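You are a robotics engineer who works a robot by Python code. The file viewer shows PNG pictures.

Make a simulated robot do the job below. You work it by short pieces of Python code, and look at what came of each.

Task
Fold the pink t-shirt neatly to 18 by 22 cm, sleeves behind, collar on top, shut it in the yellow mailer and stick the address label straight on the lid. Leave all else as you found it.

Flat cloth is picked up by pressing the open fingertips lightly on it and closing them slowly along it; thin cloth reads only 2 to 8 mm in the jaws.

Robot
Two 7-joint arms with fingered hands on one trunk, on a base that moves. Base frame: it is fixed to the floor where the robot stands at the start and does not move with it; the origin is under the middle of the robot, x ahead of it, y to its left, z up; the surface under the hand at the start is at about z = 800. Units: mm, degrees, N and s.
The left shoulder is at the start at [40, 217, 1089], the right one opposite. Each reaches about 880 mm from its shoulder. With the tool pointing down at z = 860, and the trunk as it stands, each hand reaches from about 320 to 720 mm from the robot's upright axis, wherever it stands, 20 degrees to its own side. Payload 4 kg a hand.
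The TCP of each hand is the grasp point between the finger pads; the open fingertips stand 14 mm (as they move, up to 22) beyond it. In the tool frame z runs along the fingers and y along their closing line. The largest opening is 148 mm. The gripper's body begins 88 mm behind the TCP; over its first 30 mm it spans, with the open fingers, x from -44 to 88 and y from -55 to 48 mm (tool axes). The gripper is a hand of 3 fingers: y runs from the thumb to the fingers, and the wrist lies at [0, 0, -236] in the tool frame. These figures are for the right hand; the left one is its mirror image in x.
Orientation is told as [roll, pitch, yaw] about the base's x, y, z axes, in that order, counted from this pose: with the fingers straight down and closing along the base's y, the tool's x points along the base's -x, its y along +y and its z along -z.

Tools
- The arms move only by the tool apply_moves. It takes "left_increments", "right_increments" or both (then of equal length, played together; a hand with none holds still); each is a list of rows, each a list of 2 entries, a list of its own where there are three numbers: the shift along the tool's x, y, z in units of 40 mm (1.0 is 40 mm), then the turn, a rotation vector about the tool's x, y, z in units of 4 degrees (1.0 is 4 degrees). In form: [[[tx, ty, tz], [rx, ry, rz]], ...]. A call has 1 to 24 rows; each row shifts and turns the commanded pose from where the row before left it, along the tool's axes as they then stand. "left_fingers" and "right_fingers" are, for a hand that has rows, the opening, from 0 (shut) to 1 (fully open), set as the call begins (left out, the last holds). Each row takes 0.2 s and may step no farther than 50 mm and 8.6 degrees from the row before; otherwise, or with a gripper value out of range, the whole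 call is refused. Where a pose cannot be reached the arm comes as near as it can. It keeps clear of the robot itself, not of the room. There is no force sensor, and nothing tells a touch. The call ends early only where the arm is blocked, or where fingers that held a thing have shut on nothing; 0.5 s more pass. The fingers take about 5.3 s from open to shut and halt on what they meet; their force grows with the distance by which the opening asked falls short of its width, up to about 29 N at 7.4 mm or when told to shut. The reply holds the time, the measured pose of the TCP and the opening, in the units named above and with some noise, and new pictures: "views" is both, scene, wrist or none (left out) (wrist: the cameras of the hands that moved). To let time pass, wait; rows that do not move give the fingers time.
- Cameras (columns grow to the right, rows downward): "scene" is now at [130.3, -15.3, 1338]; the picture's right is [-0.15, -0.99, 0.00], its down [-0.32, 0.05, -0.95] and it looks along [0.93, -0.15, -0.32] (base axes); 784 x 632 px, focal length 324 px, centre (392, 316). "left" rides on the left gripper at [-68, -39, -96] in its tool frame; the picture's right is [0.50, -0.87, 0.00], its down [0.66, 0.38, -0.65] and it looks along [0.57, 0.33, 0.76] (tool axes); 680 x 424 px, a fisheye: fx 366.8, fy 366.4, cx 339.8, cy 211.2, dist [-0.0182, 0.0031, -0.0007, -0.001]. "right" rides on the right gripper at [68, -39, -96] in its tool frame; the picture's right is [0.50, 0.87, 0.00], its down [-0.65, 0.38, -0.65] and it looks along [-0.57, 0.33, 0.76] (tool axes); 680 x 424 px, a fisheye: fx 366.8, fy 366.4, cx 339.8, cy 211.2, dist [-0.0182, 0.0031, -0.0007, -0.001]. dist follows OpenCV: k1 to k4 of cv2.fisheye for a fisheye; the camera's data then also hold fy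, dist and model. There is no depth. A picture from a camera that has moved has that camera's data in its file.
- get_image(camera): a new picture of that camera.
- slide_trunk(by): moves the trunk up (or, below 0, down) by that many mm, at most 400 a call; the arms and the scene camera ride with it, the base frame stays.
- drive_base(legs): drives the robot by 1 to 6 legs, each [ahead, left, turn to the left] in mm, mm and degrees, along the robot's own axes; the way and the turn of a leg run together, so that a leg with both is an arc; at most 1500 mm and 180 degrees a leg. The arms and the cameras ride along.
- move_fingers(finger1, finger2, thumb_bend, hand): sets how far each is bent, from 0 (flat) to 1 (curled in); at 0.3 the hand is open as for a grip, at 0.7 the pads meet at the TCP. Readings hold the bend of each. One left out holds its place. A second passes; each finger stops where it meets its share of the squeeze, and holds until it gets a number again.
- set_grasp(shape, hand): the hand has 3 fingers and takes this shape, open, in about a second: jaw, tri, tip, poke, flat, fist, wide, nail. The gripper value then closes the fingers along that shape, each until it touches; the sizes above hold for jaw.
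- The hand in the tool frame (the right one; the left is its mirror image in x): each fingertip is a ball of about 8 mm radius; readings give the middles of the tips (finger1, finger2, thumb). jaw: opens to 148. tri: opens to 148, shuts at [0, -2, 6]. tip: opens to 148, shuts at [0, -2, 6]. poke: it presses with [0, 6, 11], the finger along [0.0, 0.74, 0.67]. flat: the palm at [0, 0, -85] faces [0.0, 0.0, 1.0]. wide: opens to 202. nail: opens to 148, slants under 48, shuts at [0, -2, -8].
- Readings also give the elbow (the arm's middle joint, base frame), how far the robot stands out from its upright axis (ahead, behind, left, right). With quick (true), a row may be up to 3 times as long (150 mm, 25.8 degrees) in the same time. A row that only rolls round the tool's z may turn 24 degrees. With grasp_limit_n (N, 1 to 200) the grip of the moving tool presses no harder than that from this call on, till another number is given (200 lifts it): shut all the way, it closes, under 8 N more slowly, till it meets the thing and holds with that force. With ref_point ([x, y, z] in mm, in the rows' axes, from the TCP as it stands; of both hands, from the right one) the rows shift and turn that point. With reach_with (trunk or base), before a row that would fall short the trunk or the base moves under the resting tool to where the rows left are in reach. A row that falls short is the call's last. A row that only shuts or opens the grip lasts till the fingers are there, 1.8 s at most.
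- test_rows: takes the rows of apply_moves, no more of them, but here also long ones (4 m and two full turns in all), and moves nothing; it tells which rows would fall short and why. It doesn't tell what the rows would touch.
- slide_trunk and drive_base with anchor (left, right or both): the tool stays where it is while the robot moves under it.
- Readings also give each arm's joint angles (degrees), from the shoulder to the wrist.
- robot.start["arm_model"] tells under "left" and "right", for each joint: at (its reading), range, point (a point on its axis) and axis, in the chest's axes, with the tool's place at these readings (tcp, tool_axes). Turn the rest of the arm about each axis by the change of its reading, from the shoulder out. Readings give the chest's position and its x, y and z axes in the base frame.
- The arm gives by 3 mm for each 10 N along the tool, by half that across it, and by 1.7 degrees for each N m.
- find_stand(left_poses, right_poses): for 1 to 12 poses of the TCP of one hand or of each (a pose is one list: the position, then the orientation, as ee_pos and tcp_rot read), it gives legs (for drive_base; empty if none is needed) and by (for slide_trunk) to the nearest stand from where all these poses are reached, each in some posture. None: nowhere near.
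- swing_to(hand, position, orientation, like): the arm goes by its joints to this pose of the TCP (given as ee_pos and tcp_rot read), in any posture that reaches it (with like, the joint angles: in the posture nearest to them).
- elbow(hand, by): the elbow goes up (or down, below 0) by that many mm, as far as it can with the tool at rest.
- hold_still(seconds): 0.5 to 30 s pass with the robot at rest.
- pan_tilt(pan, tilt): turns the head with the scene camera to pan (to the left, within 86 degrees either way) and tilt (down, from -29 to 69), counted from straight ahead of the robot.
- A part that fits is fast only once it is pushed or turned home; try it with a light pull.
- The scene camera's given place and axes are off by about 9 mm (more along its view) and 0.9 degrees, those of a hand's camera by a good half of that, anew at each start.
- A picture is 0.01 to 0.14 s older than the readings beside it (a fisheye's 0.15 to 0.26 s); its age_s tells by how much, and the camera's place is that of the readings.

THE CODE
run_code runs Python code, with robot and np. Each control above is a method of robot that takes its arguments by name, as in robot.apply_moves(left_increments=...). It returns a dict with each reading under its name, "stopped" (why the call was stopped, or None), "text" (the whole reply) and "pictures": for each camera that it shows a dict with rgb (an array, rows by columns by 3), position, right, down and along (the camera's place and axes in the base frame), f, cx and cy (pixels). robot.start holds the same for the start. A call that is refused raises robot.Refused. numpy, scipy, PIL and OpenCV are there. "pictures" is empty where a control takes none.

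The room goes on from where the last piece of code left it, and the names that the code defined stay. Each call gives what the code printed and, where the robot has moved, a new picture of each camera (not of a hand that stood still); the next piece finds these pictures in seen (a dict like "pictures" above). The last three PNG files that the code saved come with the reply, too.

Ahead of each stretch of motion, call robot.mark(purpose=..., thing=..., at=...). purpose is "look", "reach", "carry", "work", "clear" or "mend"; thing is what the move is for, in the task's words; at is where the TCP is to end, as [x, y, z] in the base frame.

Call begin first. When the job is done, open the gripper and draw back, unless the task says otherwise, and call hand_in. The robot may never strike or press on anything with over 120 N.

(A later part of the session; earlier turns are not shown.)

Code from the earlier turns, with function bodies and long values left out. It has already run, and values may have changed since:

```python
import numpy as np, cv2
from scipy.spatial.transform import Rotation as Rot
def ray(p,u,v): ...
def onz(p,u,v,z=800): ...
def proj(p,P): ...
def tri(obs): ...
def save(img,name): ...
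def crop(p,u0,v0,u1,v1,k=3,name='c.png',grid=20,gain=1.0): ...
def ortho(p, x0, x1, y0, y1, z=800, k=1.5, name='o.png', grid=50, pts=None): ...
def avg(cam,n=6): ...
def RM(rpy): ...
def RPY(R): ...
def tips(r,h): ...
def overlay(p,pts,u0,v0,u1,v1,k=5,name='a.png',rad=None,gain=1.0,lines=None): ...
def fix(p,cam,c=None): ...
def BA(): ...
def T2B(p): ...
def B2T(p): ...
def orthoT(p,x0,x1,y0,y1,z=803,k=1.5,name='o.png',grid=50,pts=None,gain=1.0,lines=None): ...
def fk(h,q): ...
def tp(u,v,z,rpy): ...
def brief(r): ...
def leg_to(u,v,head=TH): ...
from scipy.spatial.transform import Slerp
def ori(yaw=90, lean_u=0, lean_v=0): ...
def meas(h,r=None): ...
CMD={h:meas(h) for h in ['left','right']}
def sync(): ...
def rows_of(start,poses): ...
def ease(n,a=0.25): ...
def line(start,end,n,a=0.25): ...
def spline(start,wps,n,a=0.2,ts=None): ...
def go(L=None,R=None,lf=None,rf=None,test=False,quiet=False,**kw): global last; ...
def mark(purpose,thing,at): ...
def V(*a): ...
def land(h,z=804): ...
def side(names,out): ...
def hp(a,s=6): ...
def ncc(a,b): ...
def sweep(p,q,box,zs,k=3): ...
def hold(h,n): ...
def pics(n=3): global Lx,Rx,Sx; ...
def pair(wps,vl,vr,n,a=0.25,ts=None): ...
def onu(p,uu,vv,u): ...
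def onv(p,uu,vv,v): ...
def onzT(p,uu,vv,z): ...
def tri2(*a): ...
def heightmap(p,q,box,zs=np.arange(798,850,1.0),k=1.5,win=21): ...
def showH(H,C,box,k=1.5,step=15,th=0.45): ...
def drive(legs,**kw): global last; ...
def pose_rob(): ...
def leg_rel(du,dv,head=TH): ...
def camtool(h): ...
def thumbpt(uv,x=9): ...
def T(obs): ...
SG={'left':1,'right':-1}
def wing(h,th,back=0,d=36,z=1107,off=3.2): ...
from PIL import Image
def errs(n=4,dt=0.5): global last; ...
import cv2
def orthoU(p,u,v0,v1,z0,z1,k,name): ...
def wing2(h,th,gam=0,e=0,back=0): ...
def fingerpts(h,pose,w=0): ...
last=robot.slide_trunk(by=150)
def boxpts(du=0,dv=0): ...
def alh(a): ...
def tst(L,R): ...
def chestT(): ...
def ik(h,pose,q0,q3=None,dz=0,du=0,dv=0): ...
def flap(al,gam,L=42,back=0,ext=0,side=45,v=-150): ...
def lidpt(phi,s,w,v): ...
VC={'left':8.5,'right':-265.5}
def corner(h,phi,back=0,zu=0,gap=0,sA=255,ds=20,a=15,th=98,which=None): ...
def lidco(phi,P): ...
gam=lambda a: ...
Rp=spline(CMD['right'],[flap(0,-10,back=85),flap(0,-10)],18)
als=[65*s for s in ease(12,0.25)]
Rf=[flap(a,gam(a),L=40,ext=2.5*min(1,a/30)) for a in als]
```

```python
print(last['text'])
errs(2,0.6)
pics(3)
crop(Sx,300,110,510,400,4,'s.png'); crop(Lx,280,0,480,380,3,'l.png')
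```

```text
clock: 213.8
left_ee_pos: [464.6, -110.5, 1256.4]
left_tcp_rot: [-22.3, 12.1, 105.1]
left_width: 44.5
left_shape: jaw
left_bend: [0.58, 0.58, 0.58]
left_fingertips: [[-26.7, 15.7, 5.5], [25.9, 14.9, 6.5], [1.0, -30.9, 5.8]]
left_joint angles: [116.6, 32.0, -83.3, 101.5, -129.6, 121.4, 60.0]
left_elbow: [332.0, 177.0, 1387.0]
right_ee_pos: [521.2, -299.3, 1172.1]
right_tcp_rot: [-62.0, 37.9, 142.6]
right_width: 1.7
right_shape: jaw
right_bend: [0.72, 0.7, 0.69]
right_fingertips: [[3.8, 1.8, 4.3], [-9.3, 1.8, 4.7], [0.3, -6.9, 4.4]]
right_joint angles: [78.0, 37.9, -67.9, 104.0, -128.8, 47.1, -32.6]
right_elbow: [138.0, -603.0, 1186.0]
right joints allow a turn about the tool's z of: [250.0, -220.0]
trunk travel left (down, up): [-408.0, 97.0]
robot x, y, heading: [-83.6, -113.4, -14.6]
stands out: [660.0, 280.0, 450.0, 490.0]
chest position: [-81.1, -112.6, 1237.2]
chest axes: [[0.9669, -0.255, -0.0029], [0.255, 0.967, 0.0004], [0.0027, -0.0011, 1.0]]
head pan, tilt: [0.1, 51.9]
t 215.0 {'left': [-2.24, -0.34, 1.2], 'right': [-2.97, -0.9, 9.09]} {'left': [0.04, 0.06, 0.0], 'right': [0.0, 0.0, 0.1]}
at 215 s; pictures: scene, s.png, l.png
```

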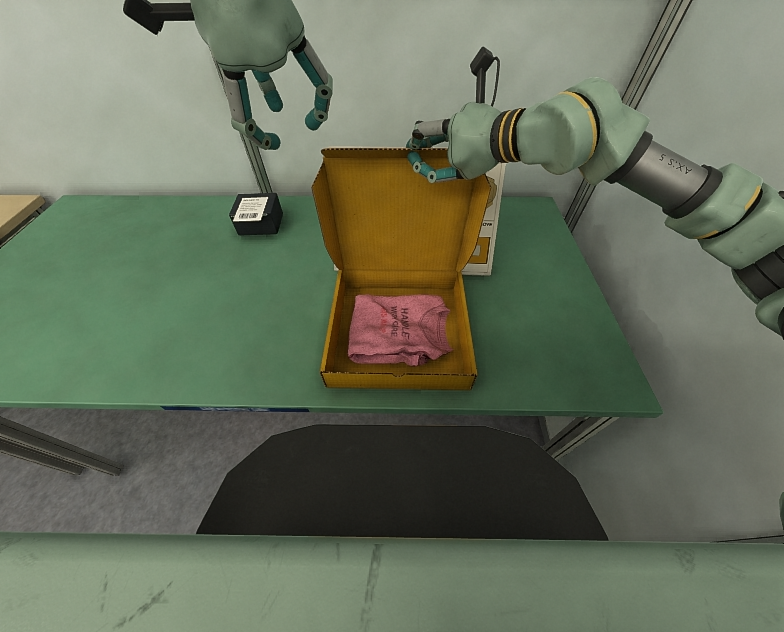

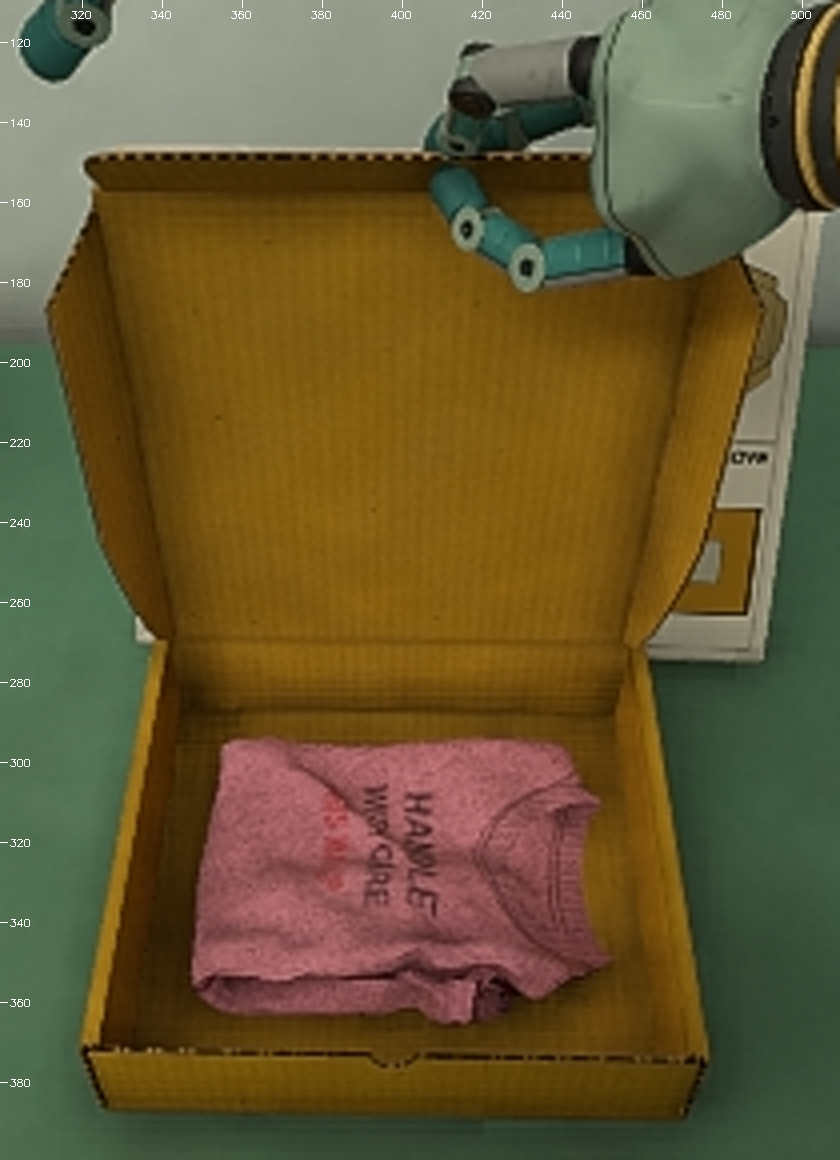

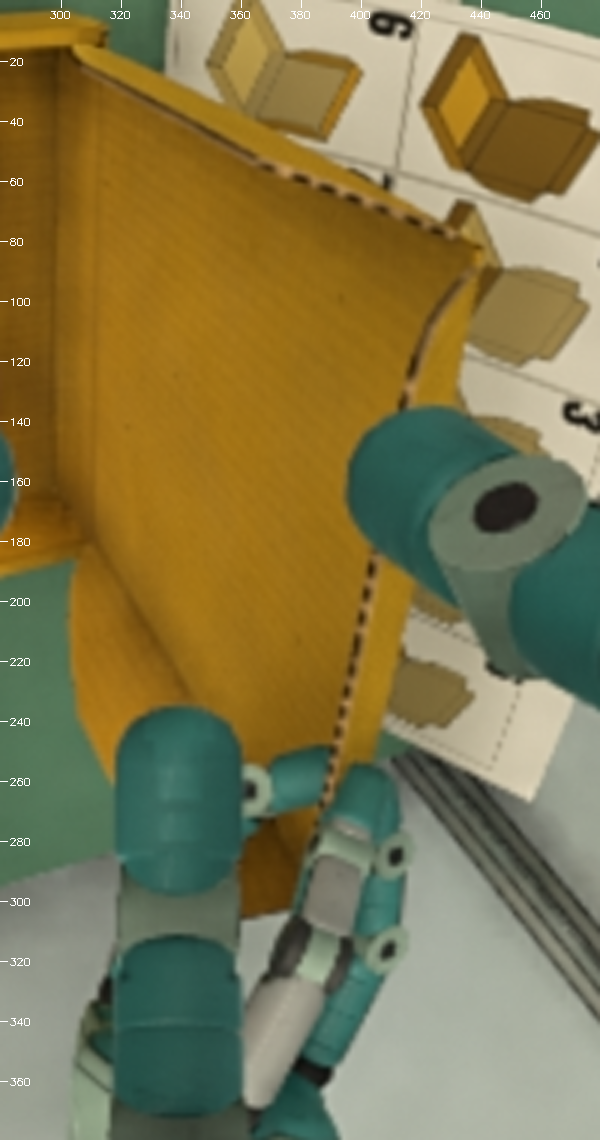

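```python
als=[65+17*s for s in ease(5,0.3)]
Rf=[flap(a,gam(a)+(a-65)*0.3,L=40,ext=2.5*(82-a)/17) for a in als]
Rf=[(p+V(3,0,0)*(a-65)/17,R) for (p,R),a in zip(Rf,als)]
go(None,Rf)
errs(1)
```

```text
right at [ 580.5 -153.6 1162.5] err [-2.5 -0.7  8.7] rot err [ 0.6 -0.9  0.2] w 1.7 tips [[3.8, 1.8, 4.3], [-9.3, 1.8, 4.7], [0.3, -6.9, 4.4]] q [76.4, 38.5, -69.5, 106.8, -138.5, 44.3, -35.1]
t 216.5 chest z 1237.2 stopped None
t 217.0 {'left': [-2.13, -0.57, 1.1], 'right': [-2.62, -0.65, 8.62]} {'left': [0.0, 0.0, 0.0], 'right': [0.0, 0.0, 0.0]}
at 217 s; pictures: scene, right
```

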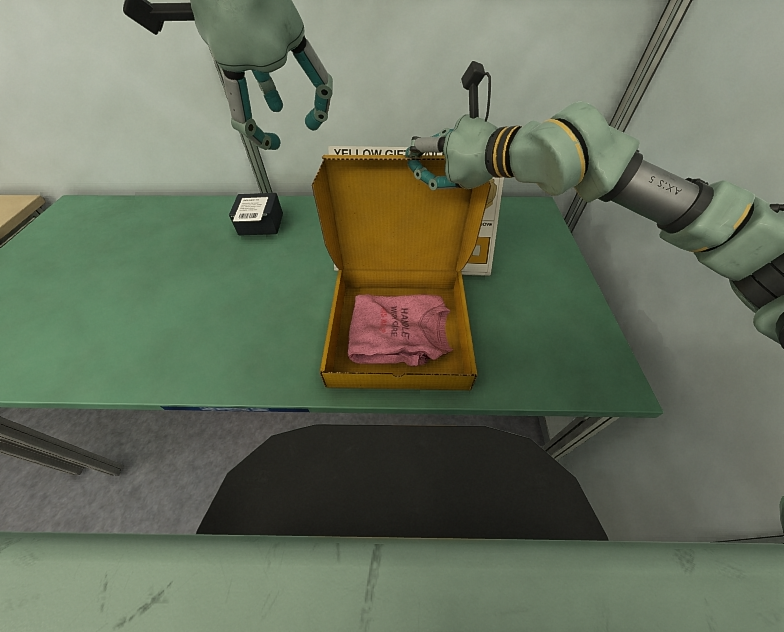

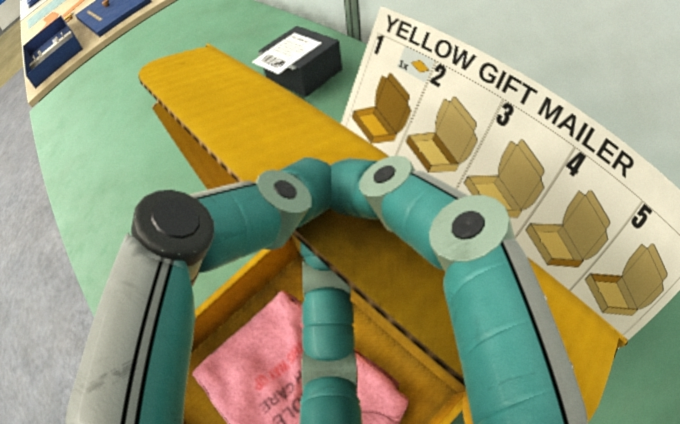

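```python
def flap2(al,alo,g,off=V(1.5,0,-8.5),L=40,back=0):
    p0,R0_=flap(alo,g,L=L,back=back)
    def pp(a): return V(-np.sin(np.radians(a)),0,np.cos(np.radians(a)))*L+V(-np.cos(np.radians(a)),0,-np.sin(np.radians(a)))
    return p0+pp(al)-pp(alo)+off,R0_
g0=gam(82)+17*0.3
print(CMD['right'][0],flap2(70,82,g0)[0])
Rf=[flap2(70+45*s,82+33*s,g0+(20-g0)*s) for s in ease(9,0.3)]
r=tst(None,Rf); print(r)
if 'every' in r:
    go(None,Rf); errs(1); pics(2); crop(Lx,280,0,480,380,3,'l.png')
```

```text
[ 583.  -152.9 1153.8] [ 583.3 -152.9 1153.4]
every row is in reach
right at [ 579.8 -153.3 1133.1] err [-3.5 -0.8 11.7] rot err [ 0.9 -1.8  0.3] w 1.3 tips [[5.3, 0.5, 4.9], [-10.3, 3.5, 5.6], [0.3, -6.9, 4.4]] q [47.5, 31.4, -48.0, 109.0, -164.2, 32.6, -54.8]
t 219.3 chest z 1237.7 stopped None
t 219.8 {'left': [-2.37, -0.43, 1.2], 'right': [-3.33, -0.75, 11.61]} {'left': [0.0, 0.0, 0.0], 'right': [0.0, 0.0, 0.0]}
at 220 s; pictures: scene, right, l.png
```

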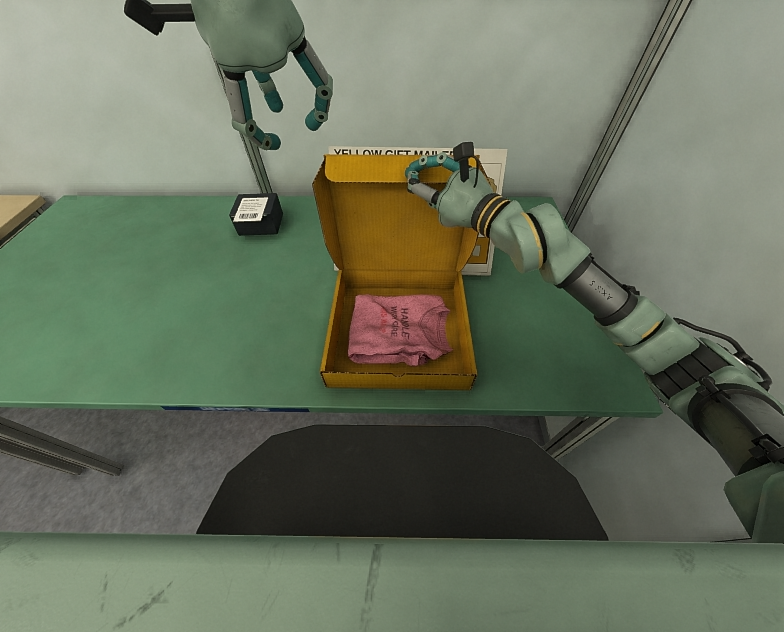

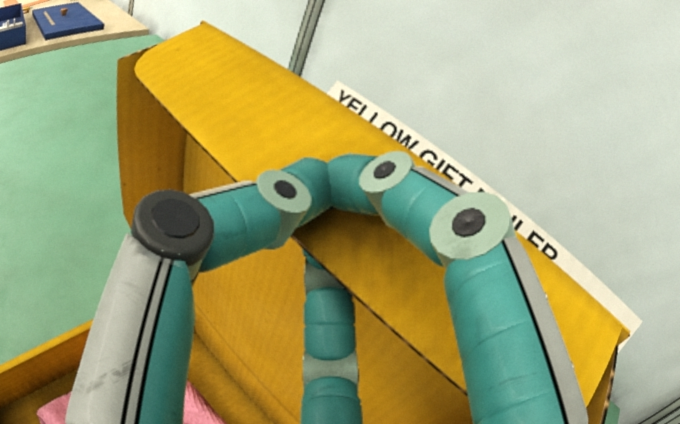

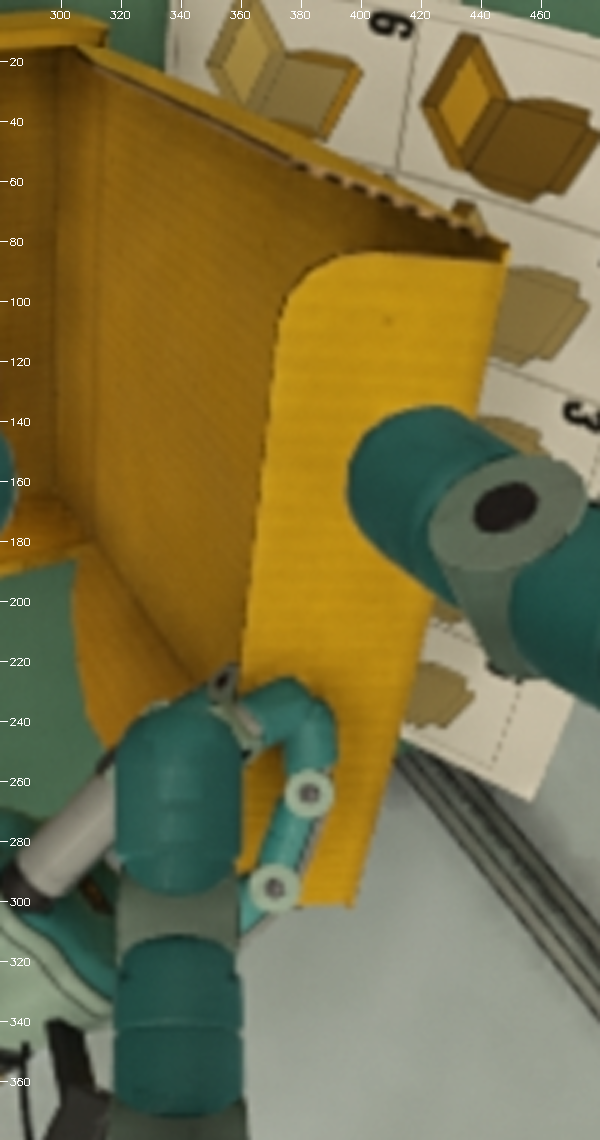

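```python
def flap3(al,g,side,off,L=40,back=0):
    p,R=flap(al,g,L=L,back=back,side=side); return p+off,R
for al,g,sd in ((142,30,45),(142,36,45),(142,42,45),(142,30,53),(142,36,53),(135,36,50)):
    Rf=[flap3(115+(al-115)*s,20+(g-20)*min(1,1.3*s),45+(sd-45)*min(1,1.3*s),V(1.5+1.5*s,0,-8.5-6*s)) for s in ease(8,0.3)]
    F=fingerpts('right',flap3(al,g,sd,V(0,0,0)))
    qq,e=ik('right',Rf[-1],np.array(last['right_joint angles']))
    print(al,g,sd,tst(None,Rf)[:110],'inner u',[round(x[0]) for x in F['f2']],np.round(qq),np.round(Rf[-1][1][:,2],2))
```

```text
142 30 45 every row is in reach inner u [601, 595, 581, 539] [  38.   24.  -43.   99. -177.   15.  -63.] [0.8 0.6 0.2]
142 36 45 every row is in reach inner u [601, 592, 575, 531] [  39.   24.  -44.  103. -183.   27.  -62.] [0.8 0.6 0.1]
142 42 45 right hand would fall short: row 5, 6 (row 5: joint 5 at its end (1 is at the shoulder); short by 3.0 mm and 3 inner u [600, 589, 569, 525] [  42.   25.  -47.  107. -187.   40.  -62.] [0.8 0.5 0. ]
142 30 53 every row is in reach inner u [601, 596, 586, 546] [  46.   31.  -53.   98. -170.   12.  -62.] [0.7 0.7 0.1]
142 36 53 every row is in reach inner u [601, 594, 580, 538] [  47.   30.  -53.  102. -174.   25.  -64.] [0.8 0.7 0. ]
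135 36 50 every row is in reach inner u [596, 587, 570, 528] [  49.   30.  -52.  106. -173.   34.  -62.] [ 0.8  0.6 -0.1]
at 220 s; pictures: scene
```

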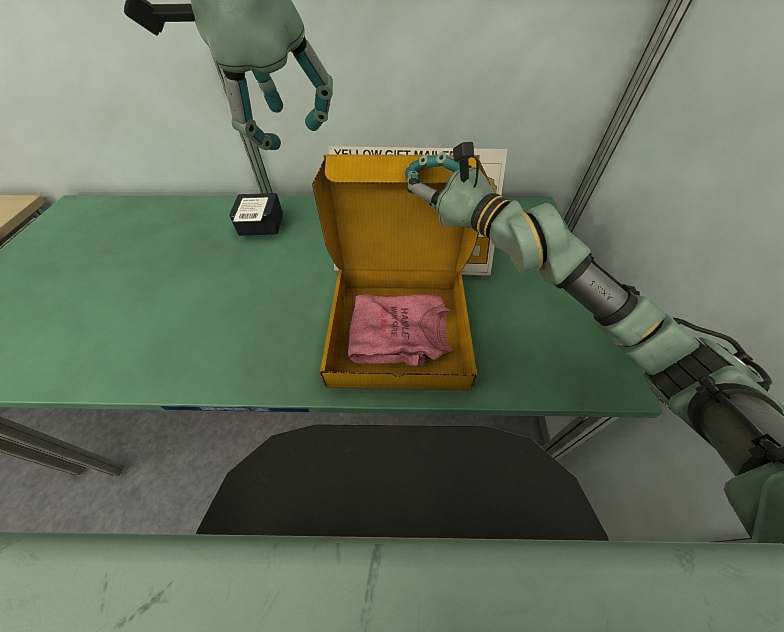

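```python
al,g,sd=136,29,51
Rf=[flap3(115+(al-115)*s,20+(g-20)*min(1,1.3*s),45+(sd-45)*min(1,1.3*s),V(1.5+1.5*s,0,-8.5-4*s)) for s in ease(7,0.3)]
r=tst(None,Rf); print(r)
if 'every' in r:
    go(None,Rf); errs(1); pics(2); crop(Lx,280,0,480,380,3,'l.png')
```

```text
every row is in reach
right at [ 588.9 -153.  1120.2] err [-4.1 -0.8 15.3] rot err [ 1.4 -2.3  0.2] w 1.1 tips [[6.0, 1.8, 5.9], [-11.4, 4.2, 7.1], [0.3, -5.6, 4.1]] q [42.6, 28.5, -44.4, 103.2, -157.2, 20.3, -77.9]
t 221.8 chest z 1237.7 stopped None
t 222.3 {'left': [-2.71, -0.31, 1.3], 'right': [-3.98, -0.79, 15.12]} {'left': [0.0, 0.0, 0.0], 'right': [0.0, 0.0, 0.0]}
at 222 s; pictures: scene, right, l.png
```

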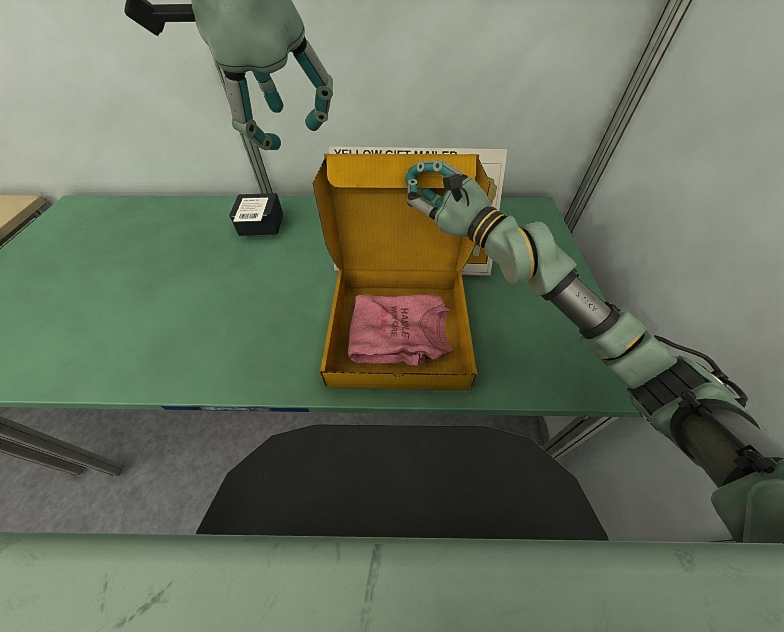

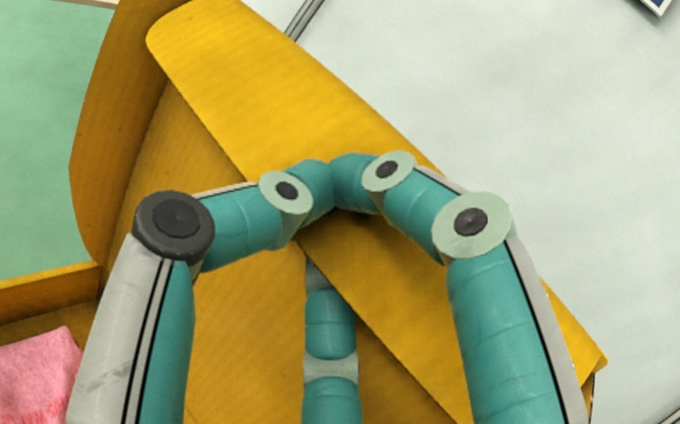

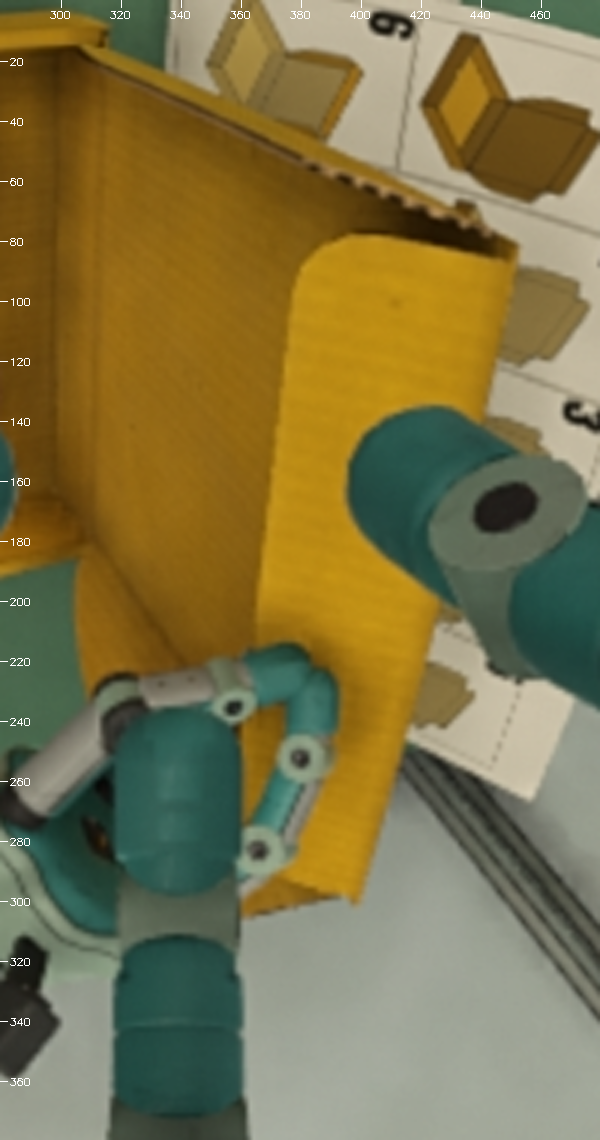

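```python
Rf=[flap3(136-(136-78)*s,29-19*s,51-6*s,V(3,0,-12.5)*(1-s)) for s in ease(10,0.25)]
r=tst(None,Rf); print(r)
if 'every' in r:
    go(None,Rf); errs(1)
```

```text
every row is in reach
right at [ 578.9 -153.1 1158. ] err [-1.5  0.   1.6] rot err [ 0.  -0.3  0.1] w 1.5 tips [[5.0, 1.9, 4.3], [-8.0, 3.8, 6.2], [0.3, -5.6, 4.1]] q [57.6, 28.6, -41.0, 107.5, -144.1, 64.8, -57.1]
t 224.9 chest z 1236.6 stopped None
t 225.5 {'left': [-1.6, 0.19, 0.9], 'right': [-1.44, 0.04, 1.79]} {'left': [0.0, 0.0, 0.0], 'right': [0.0, 0.0, 0.0]}
at 225 s; pictures: scene, right
```

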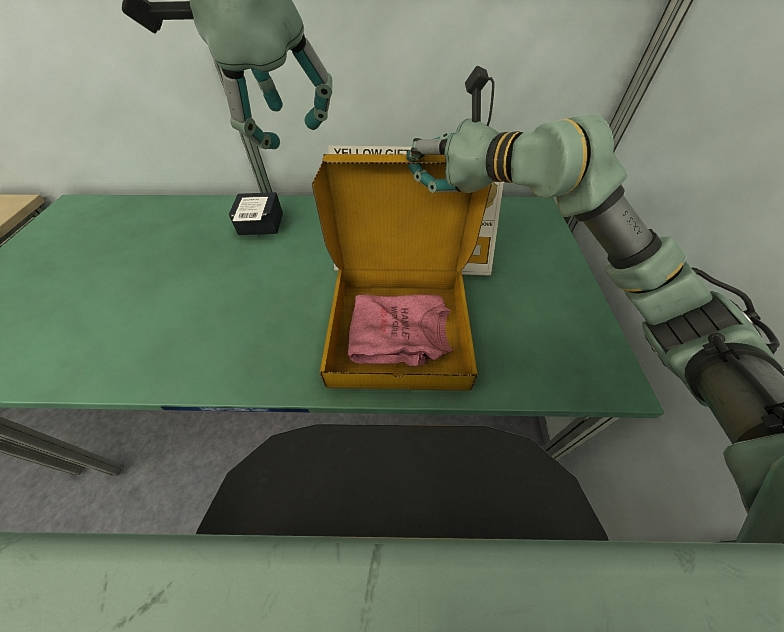

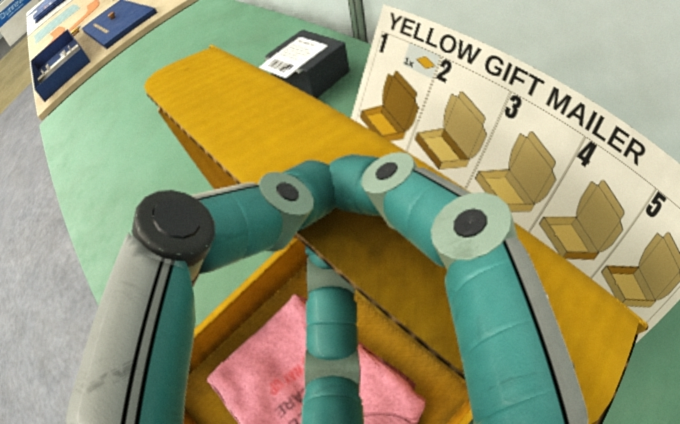

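```python
pR=corner('right',90,back=55,gap=4,zu=0.17); pL=corner('left',90,back=55,gap=4,zu=0.17)
b=flap(78,10,L=40,back=75)
mid=(V(540,-315,1185),Slerp([0,1],Rot.from_matrix([b[1],pR[1]]))(0.55).as_matrix())
Rp=hold('right',3)+spline(CMD['right'],[b,mid,pR],19)
midL=(V(550,68,1215),Slerp([0,1],Rot.from_matrix([CMD['left'][1],pL[1]]))(0.55).as_matrix())
Lp=hold('left',3)+spline(CMD['left'],[midL,pL],19)
t=go(Lp,Rp,test=True)
print(pL[0],pR[0],corner.info)
if 'every row is in reach' in t['text']:
    mark('reach','mailer lid and its side wings',pR[0])
    go(Lp,Rp,lf=0.272,rf=0.272)
    pics(3)
```

```text
left_increments max step 12.764498104456 2.956072033222483
right_increments max step 25.057438695169157 4.6973198371326825
every row is in reach
left fingertips at the last pose, as now bent (base frame): [[573.0, -111.0, 1148.0], [610.0, -142.0, 1169.0], [626.0, -100.0, 1143.0]]
right fingertips at the last pose, as now bent (base frame): [[517.0, -453.0, 1153.0], [506.0, -444.0, 1152.0], [518.0, -445.0, 1159.0]]
[ 613.3   44.9 1157.7] [ 613.3 -301.9 1157.7] {'A': array([ 635.5,   -6.5, 1121. ]), 'B': array([ 596. ,   13.8, 1101. ]), 'C': array([ 639.4,   35.6, 1096.7]), 'o': np.float64(0.2718501065175046)}
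left at [ 612.6   45.4 1158.8] err [-0.7  0.5  1.1] rot err [ 0.  -0.1  0. ] w 40.9 tips [[-23.8, 14.0, 5.0], [24.4, 14.2, 6.6], [0.1, -28.2, 6.1]] q [93.7, 29.9, -69.0, 56.2, -111.2, 105.7, 53.0]
right at [ 612.3 -302.  1159.2] err [-1.  -0.1  1.5] rot err [-0.  -0.3  0.1] w 40.3 tips [[25.6, 14.4, 5.9], [-25.3, 14.4, 6.7], [0.4, -28.4, 5.6]] q [90.0, 29.4, -59.7, 57.7, -121.0, 111.3, -68.4]
t 231.1 chest z 1236.6 stopped None
at 231 s; pictures: scene, right, left
```

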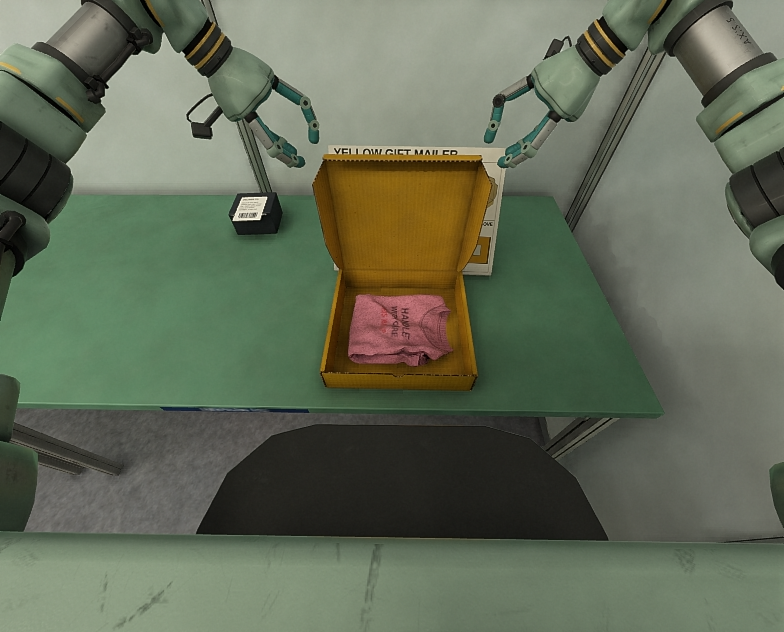

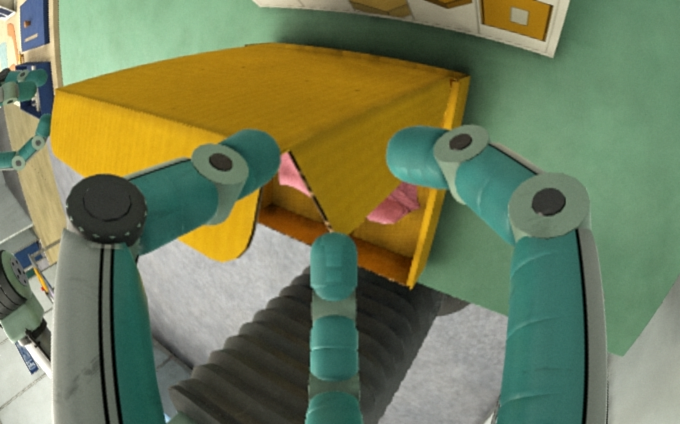

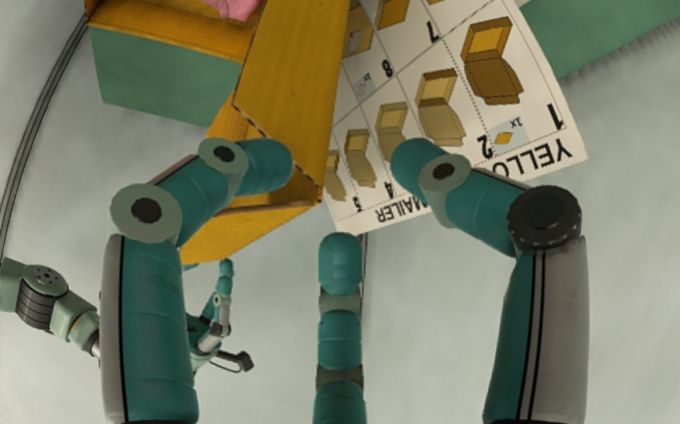

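```python
print('lid TL',T([(Sx,323,154.5),(Lx,322,203)]),'lid TR',T([(Sx,477.5,154.5),(Rx,56,89)]))
print('wing L',T([(Sx,312.5,186),(Lx,232,103)]),'wing R',T([(Sx,490,186),(Rx,333,236)]))
print('box rear R',T([(Sx,461.5,271),(Rx,469.5,76)]),onzT(Rx,469.5,76,866),'front R',T([(Sx,476.5,374),(Rx,414.5,289)]),onzT(Rx,414.5,289,866))
BOX=dict(uf=340,ur=623,vl=20,vr=-276)
def wire(phi,al,thL=73,thR=73):
    S=[]; b=BOX
    S.append([V(b['uf'],b['vl'],866),V(b['ur'],b['vl'],866),V(b['ur'],b['vr'],866),V(b['uf'],b['vr'],866),V(b['uf'],b['vl'],866)])
    S.append([V(b['uf'],b['vl'],866),V(b['uf'],b['vl'],801),V(b['uf'],b['vr'],801),V(b['uf'],b['vr'],866)])
    S.append([lidpt(phi,0,0,VC['left']),lidpt(phi,278.5,0,VC['left']),lidpt(phi,278.5,0,VC['right']),lidpt(phi,0,0,VC['right'])])
    ca,sa=np.cos(np.radians(al)),np.sin(np.radians(al))
    S.append([lidpt(phi,278.5+l*ca,l*sa,v) for l,v in ((0,4),(33,4),(49,-3),(56,-19),(56,-238),(49,-254),(33,-261),(0,-261))])
    for h,th in (('left',thL),('right',thR)):
        c,sn=np.cos(np.radians(th)),np.sin(np.radians(th))
        S.append([lidpt(phi,s,w*sn,VC[h]+SG[h]*w*c) for s,w in ((4,0),(4,10),(14,19),(34,29),(74,43),(122,54),(252,54),(271,0))])
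    return S
def draw(p,S,box,k,name):
    x0,y0,x1,y1=box
    im=cv2.resize(np.ascontiguousarray(p['rgb'].astype(np.uint8)[y0:y1,x0:x1]),None,fx=k,fy=k,interpolation=cv2.INTER_CUBIC)
    for s in S:
        P=np.concatenate([np.linspace(a,b,12) for a,b in zip(s[:-1],s[1:])]); q=(proj(p,T2B(P))-[x0-.5,y0-.5])*k
        cv2.polylines(im,[np.round(q).astype(np.int32)],False,(255,0,0),1,cv2.LINE_AA)
    Image.fromarray(im).save(name)
HG=V(623,0,866)
W=wire(88.5,74)
draw(Sx,W,(280,120,530,410),3.5,'s.png'); draw(Rx,W,(30,20,530,320),2.4,'r.png'); draw(Lx,W,(60,0,400,290),3,'l.png')
```

```text
lid TL (array([ 619.9,    8.8, 1145.1]), [1.1, 1.1]) lid TR (array([ 631.6, -246.2, 1181.5]), [41.3, 41.3])
wing L (array([ 568.1,   23.6, 1116.4]), [1.8, 1.8]) wing R (array([ 564.3, -279.3, 1117.2]), [0.2, 0.2])
box rear R (array([ 625.3, -282.9,  858. ]), [3.9, 3.9]) [ 624.8 -287.8  866. ] front R (array([ 339.3, -277.8,  868.7]), [4.4, 4.4]) [ 335.3 -281.5  866. ]
at 231 s; pictures: s.png, r.png, l.png
```

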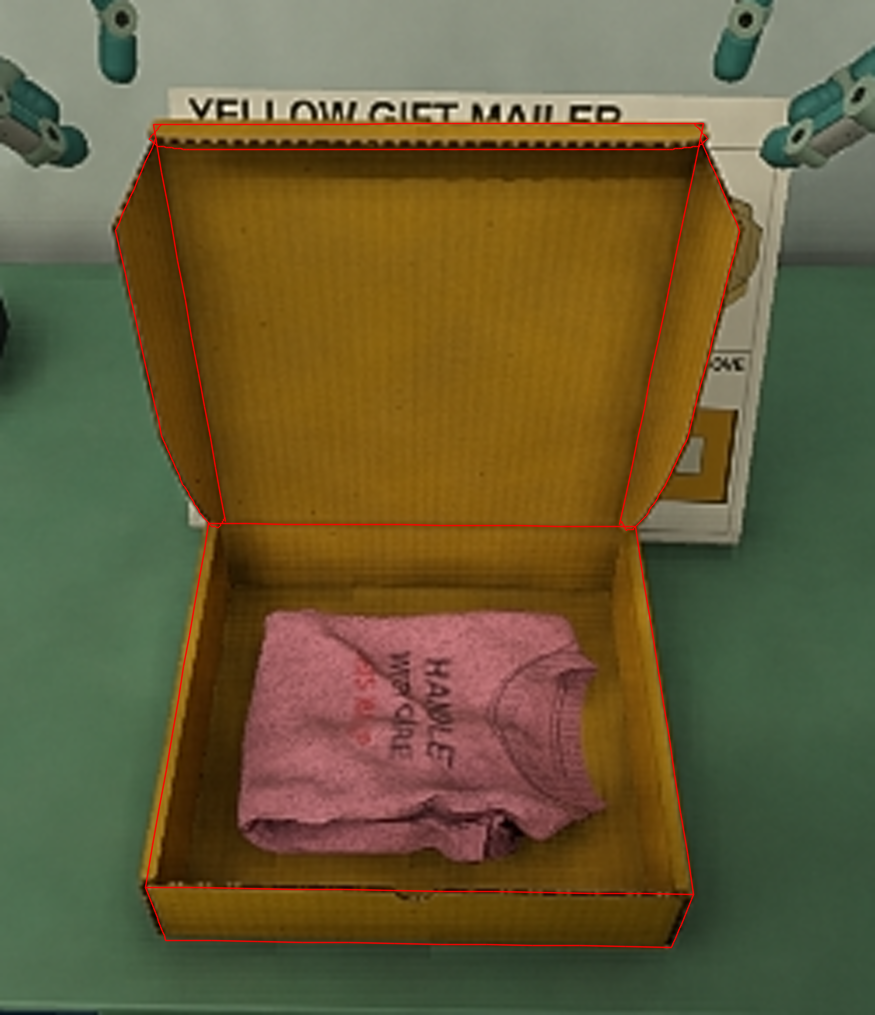

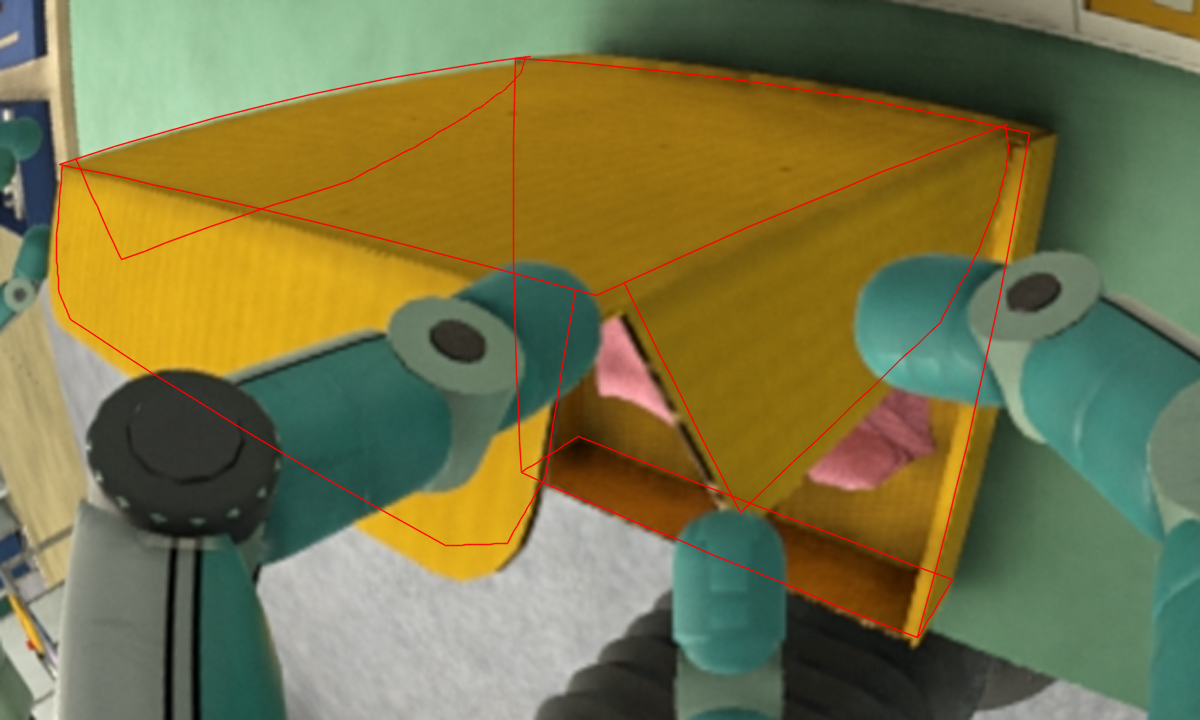

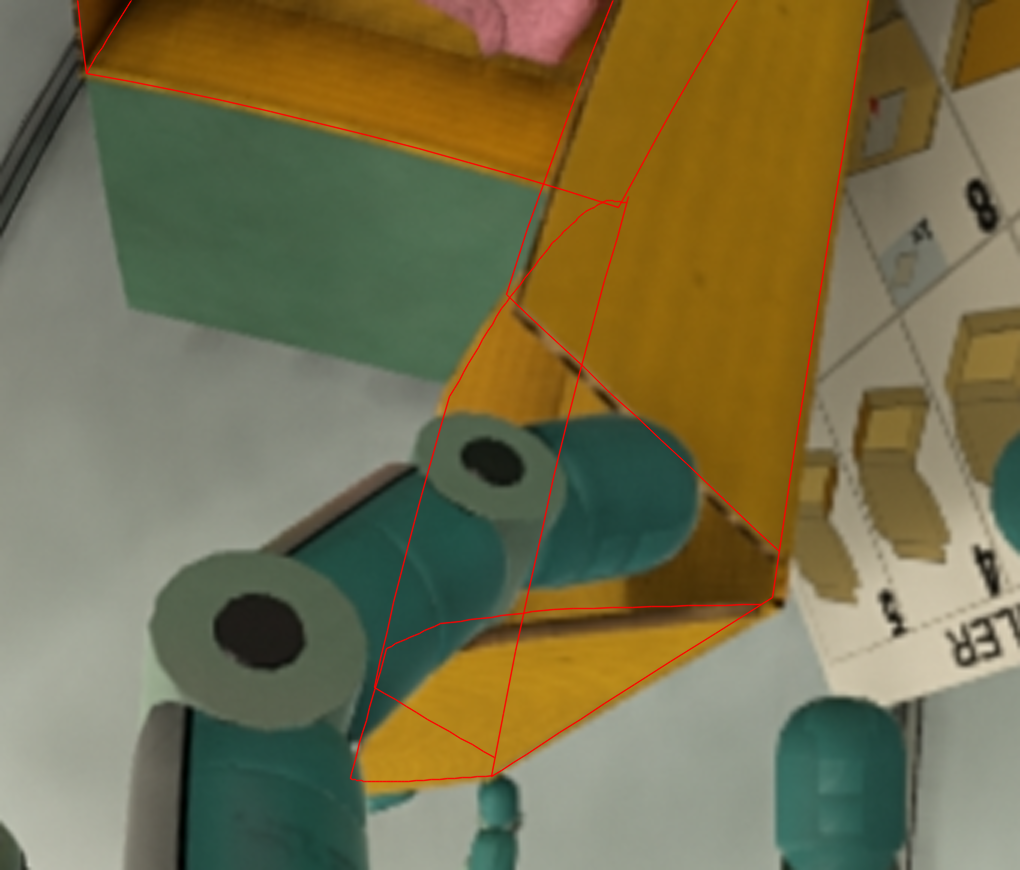

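```python
def appr(h): return spline(CMD[h],[corner(h,89.5,back=32,gap=4,zu=0.11),corner(h,88.5,gap=1,zu=0.08)],7)
La,Ra=appr('left'),appr('right')
phis=[88.5-(88.5-50)*s for s in ease(14,0.25)]
zu=lambda p: 0.08*max(0,(p-60)/28.5)
Lc=[corner('left',p,zu=zu(p)) for p in phis]; Rc=[corner('right',p,zu=zu(p)) for p in phis]
t=go(La+Lc,Ra+Rc,test=True)
if 'every row is in reach' in t['text']:
    go(La,Ra)
    pics(2); W=wire(88.5,72,97,97); draw(Sx,W,(280,110,530,410),3.5,'s.png')
```

```text
left_increments max step 13.906261153760118 4.084863057850467
right_increments max step 13.906261153760118 4.084863057850629
every row is in reach
left fingertips at the last pose, as now bent (base frame): [[439.0, -102.0, 1029.0], [450.0, -127.0, 1069.0], [484.0, -118.0, 1035.0]]
right fingertips at the last pose, as now bent (base frame): [[412.0, -388.0, 1036.0], [364.0, -378.0, 1029.0], [386.0, -363.0, 1069.0]]
left at [ 617.2   18.2 1109.7] err [-0.   1.7  1.3] rot err [-0.  -0.1 -0.2] w 39.9 tips [[-24.3, 12.2, 5.9], [24.4, 14.2, 6.6], [0.1, -28.2, 6.1]] q [87.0, 26.4, -65.7, 47.8, -104.5, 103.5, 44.0]
right at [ 616.6 -275.7 1109.2] err [-0.7 -2.3  0.8] rot err [-0.  -0.   0.1] w 39.3 tips [[25.6, 14.4, 5.9], [-22.1, 16.1, 6.8], [0.4, -28.4, 5.6]] q [83.8, 25.9, -56.8, 49.1, -114.2, 108.3, -76.5]
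t 233.2 chest z 1236.6 stopped None
at 234 s; pictures: scene, right, left, s.png
```

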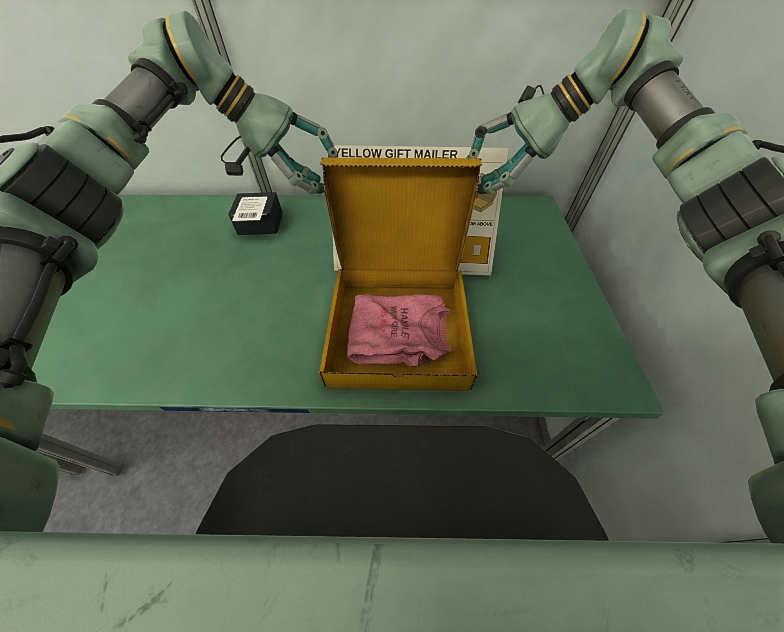

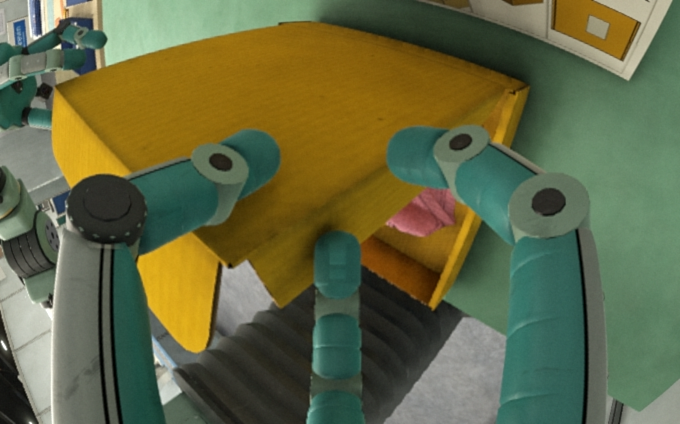

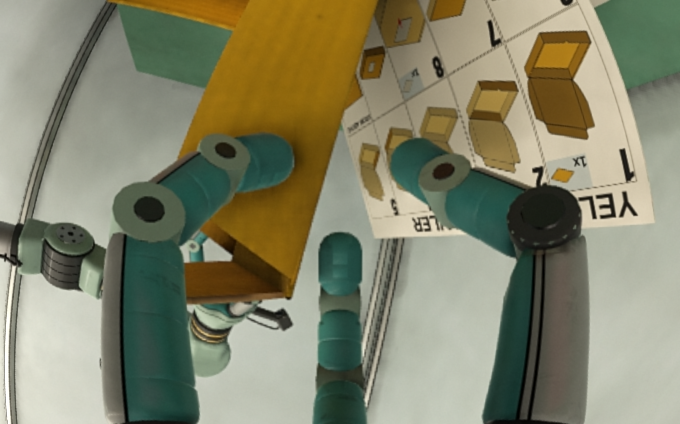

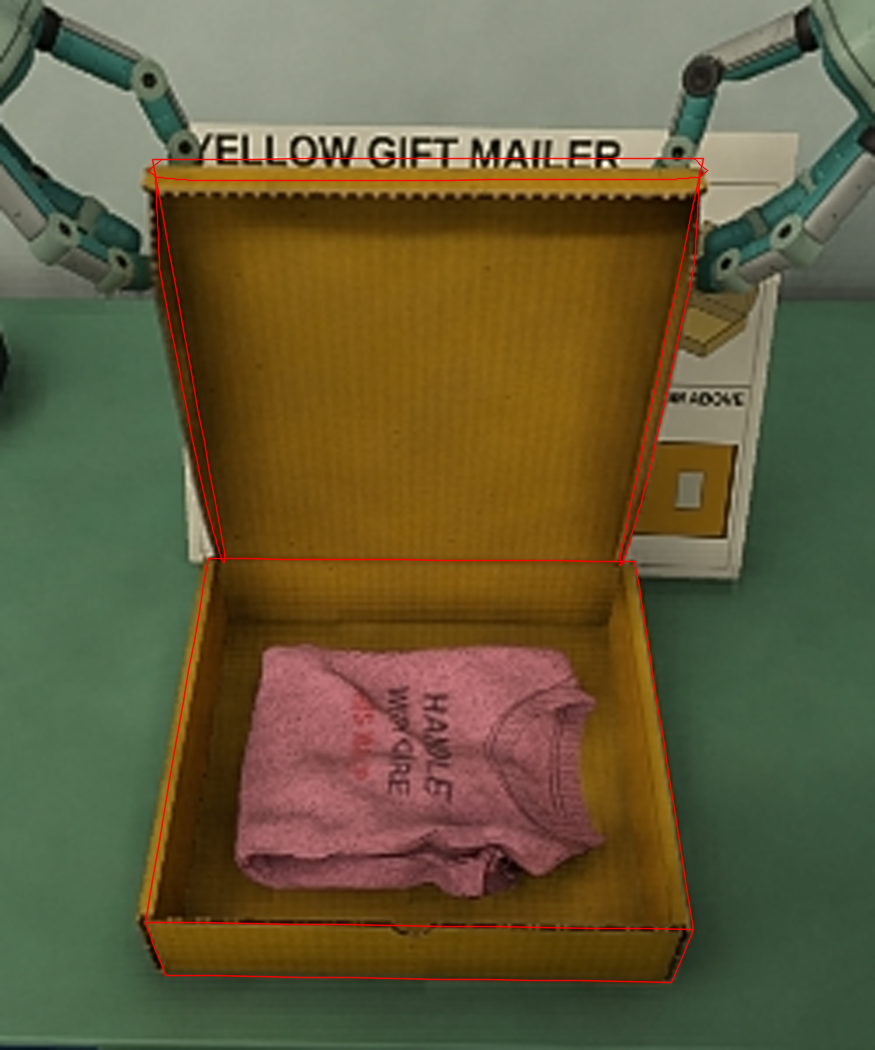

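```python
VC={'left':9.0,'right':-265.0}
phis=[88.5-(88.5-45)*s for s in ease(16,0.25)]
Lc=[corner('left',p,zu=zu(p),gap=1) for p in phis]; Rc=[corner('right',p,zu=zu(p),gap=1) for p in phis]
mark('work','close the mailer lid',corner('right',22)[0])
go(Lc,Rc)
pics(2); W=wire(43.5,72,95,95); draw(Sx,W,(270,170,540,410),3.5,'s.png')
```

```text
left at [ 457.3   12.2 1033.8] err [-0.8  1.1  0.8] rot err [ 0.2  0.  -0.1] w 40.3 tips [[-24.7, 13.6, 5.9], [25.2, 14.4, 6.0], [0.1, -28.2, 6.1]] q [49.9, 46.2, -43.0, 91.4, -85.9, 84.0, 19.8]
right at [ 457.2 -268.1 1033.8] err [-0.9 -1.   0.8] rot err [-0.   0.2  0.2] w 39.5 tips [[25.6, 14.4, 5.9], [-24.5, 13.9, 5.5], [0.4, -28.4, 5.6]] q [44.5, 41.8, -31.7, 91.8, -96.0, 92.8, -100.1]
t 237.6 chest z 1237.0 stopped None
at 238 s; pictures: scene, right, left, s.png
```

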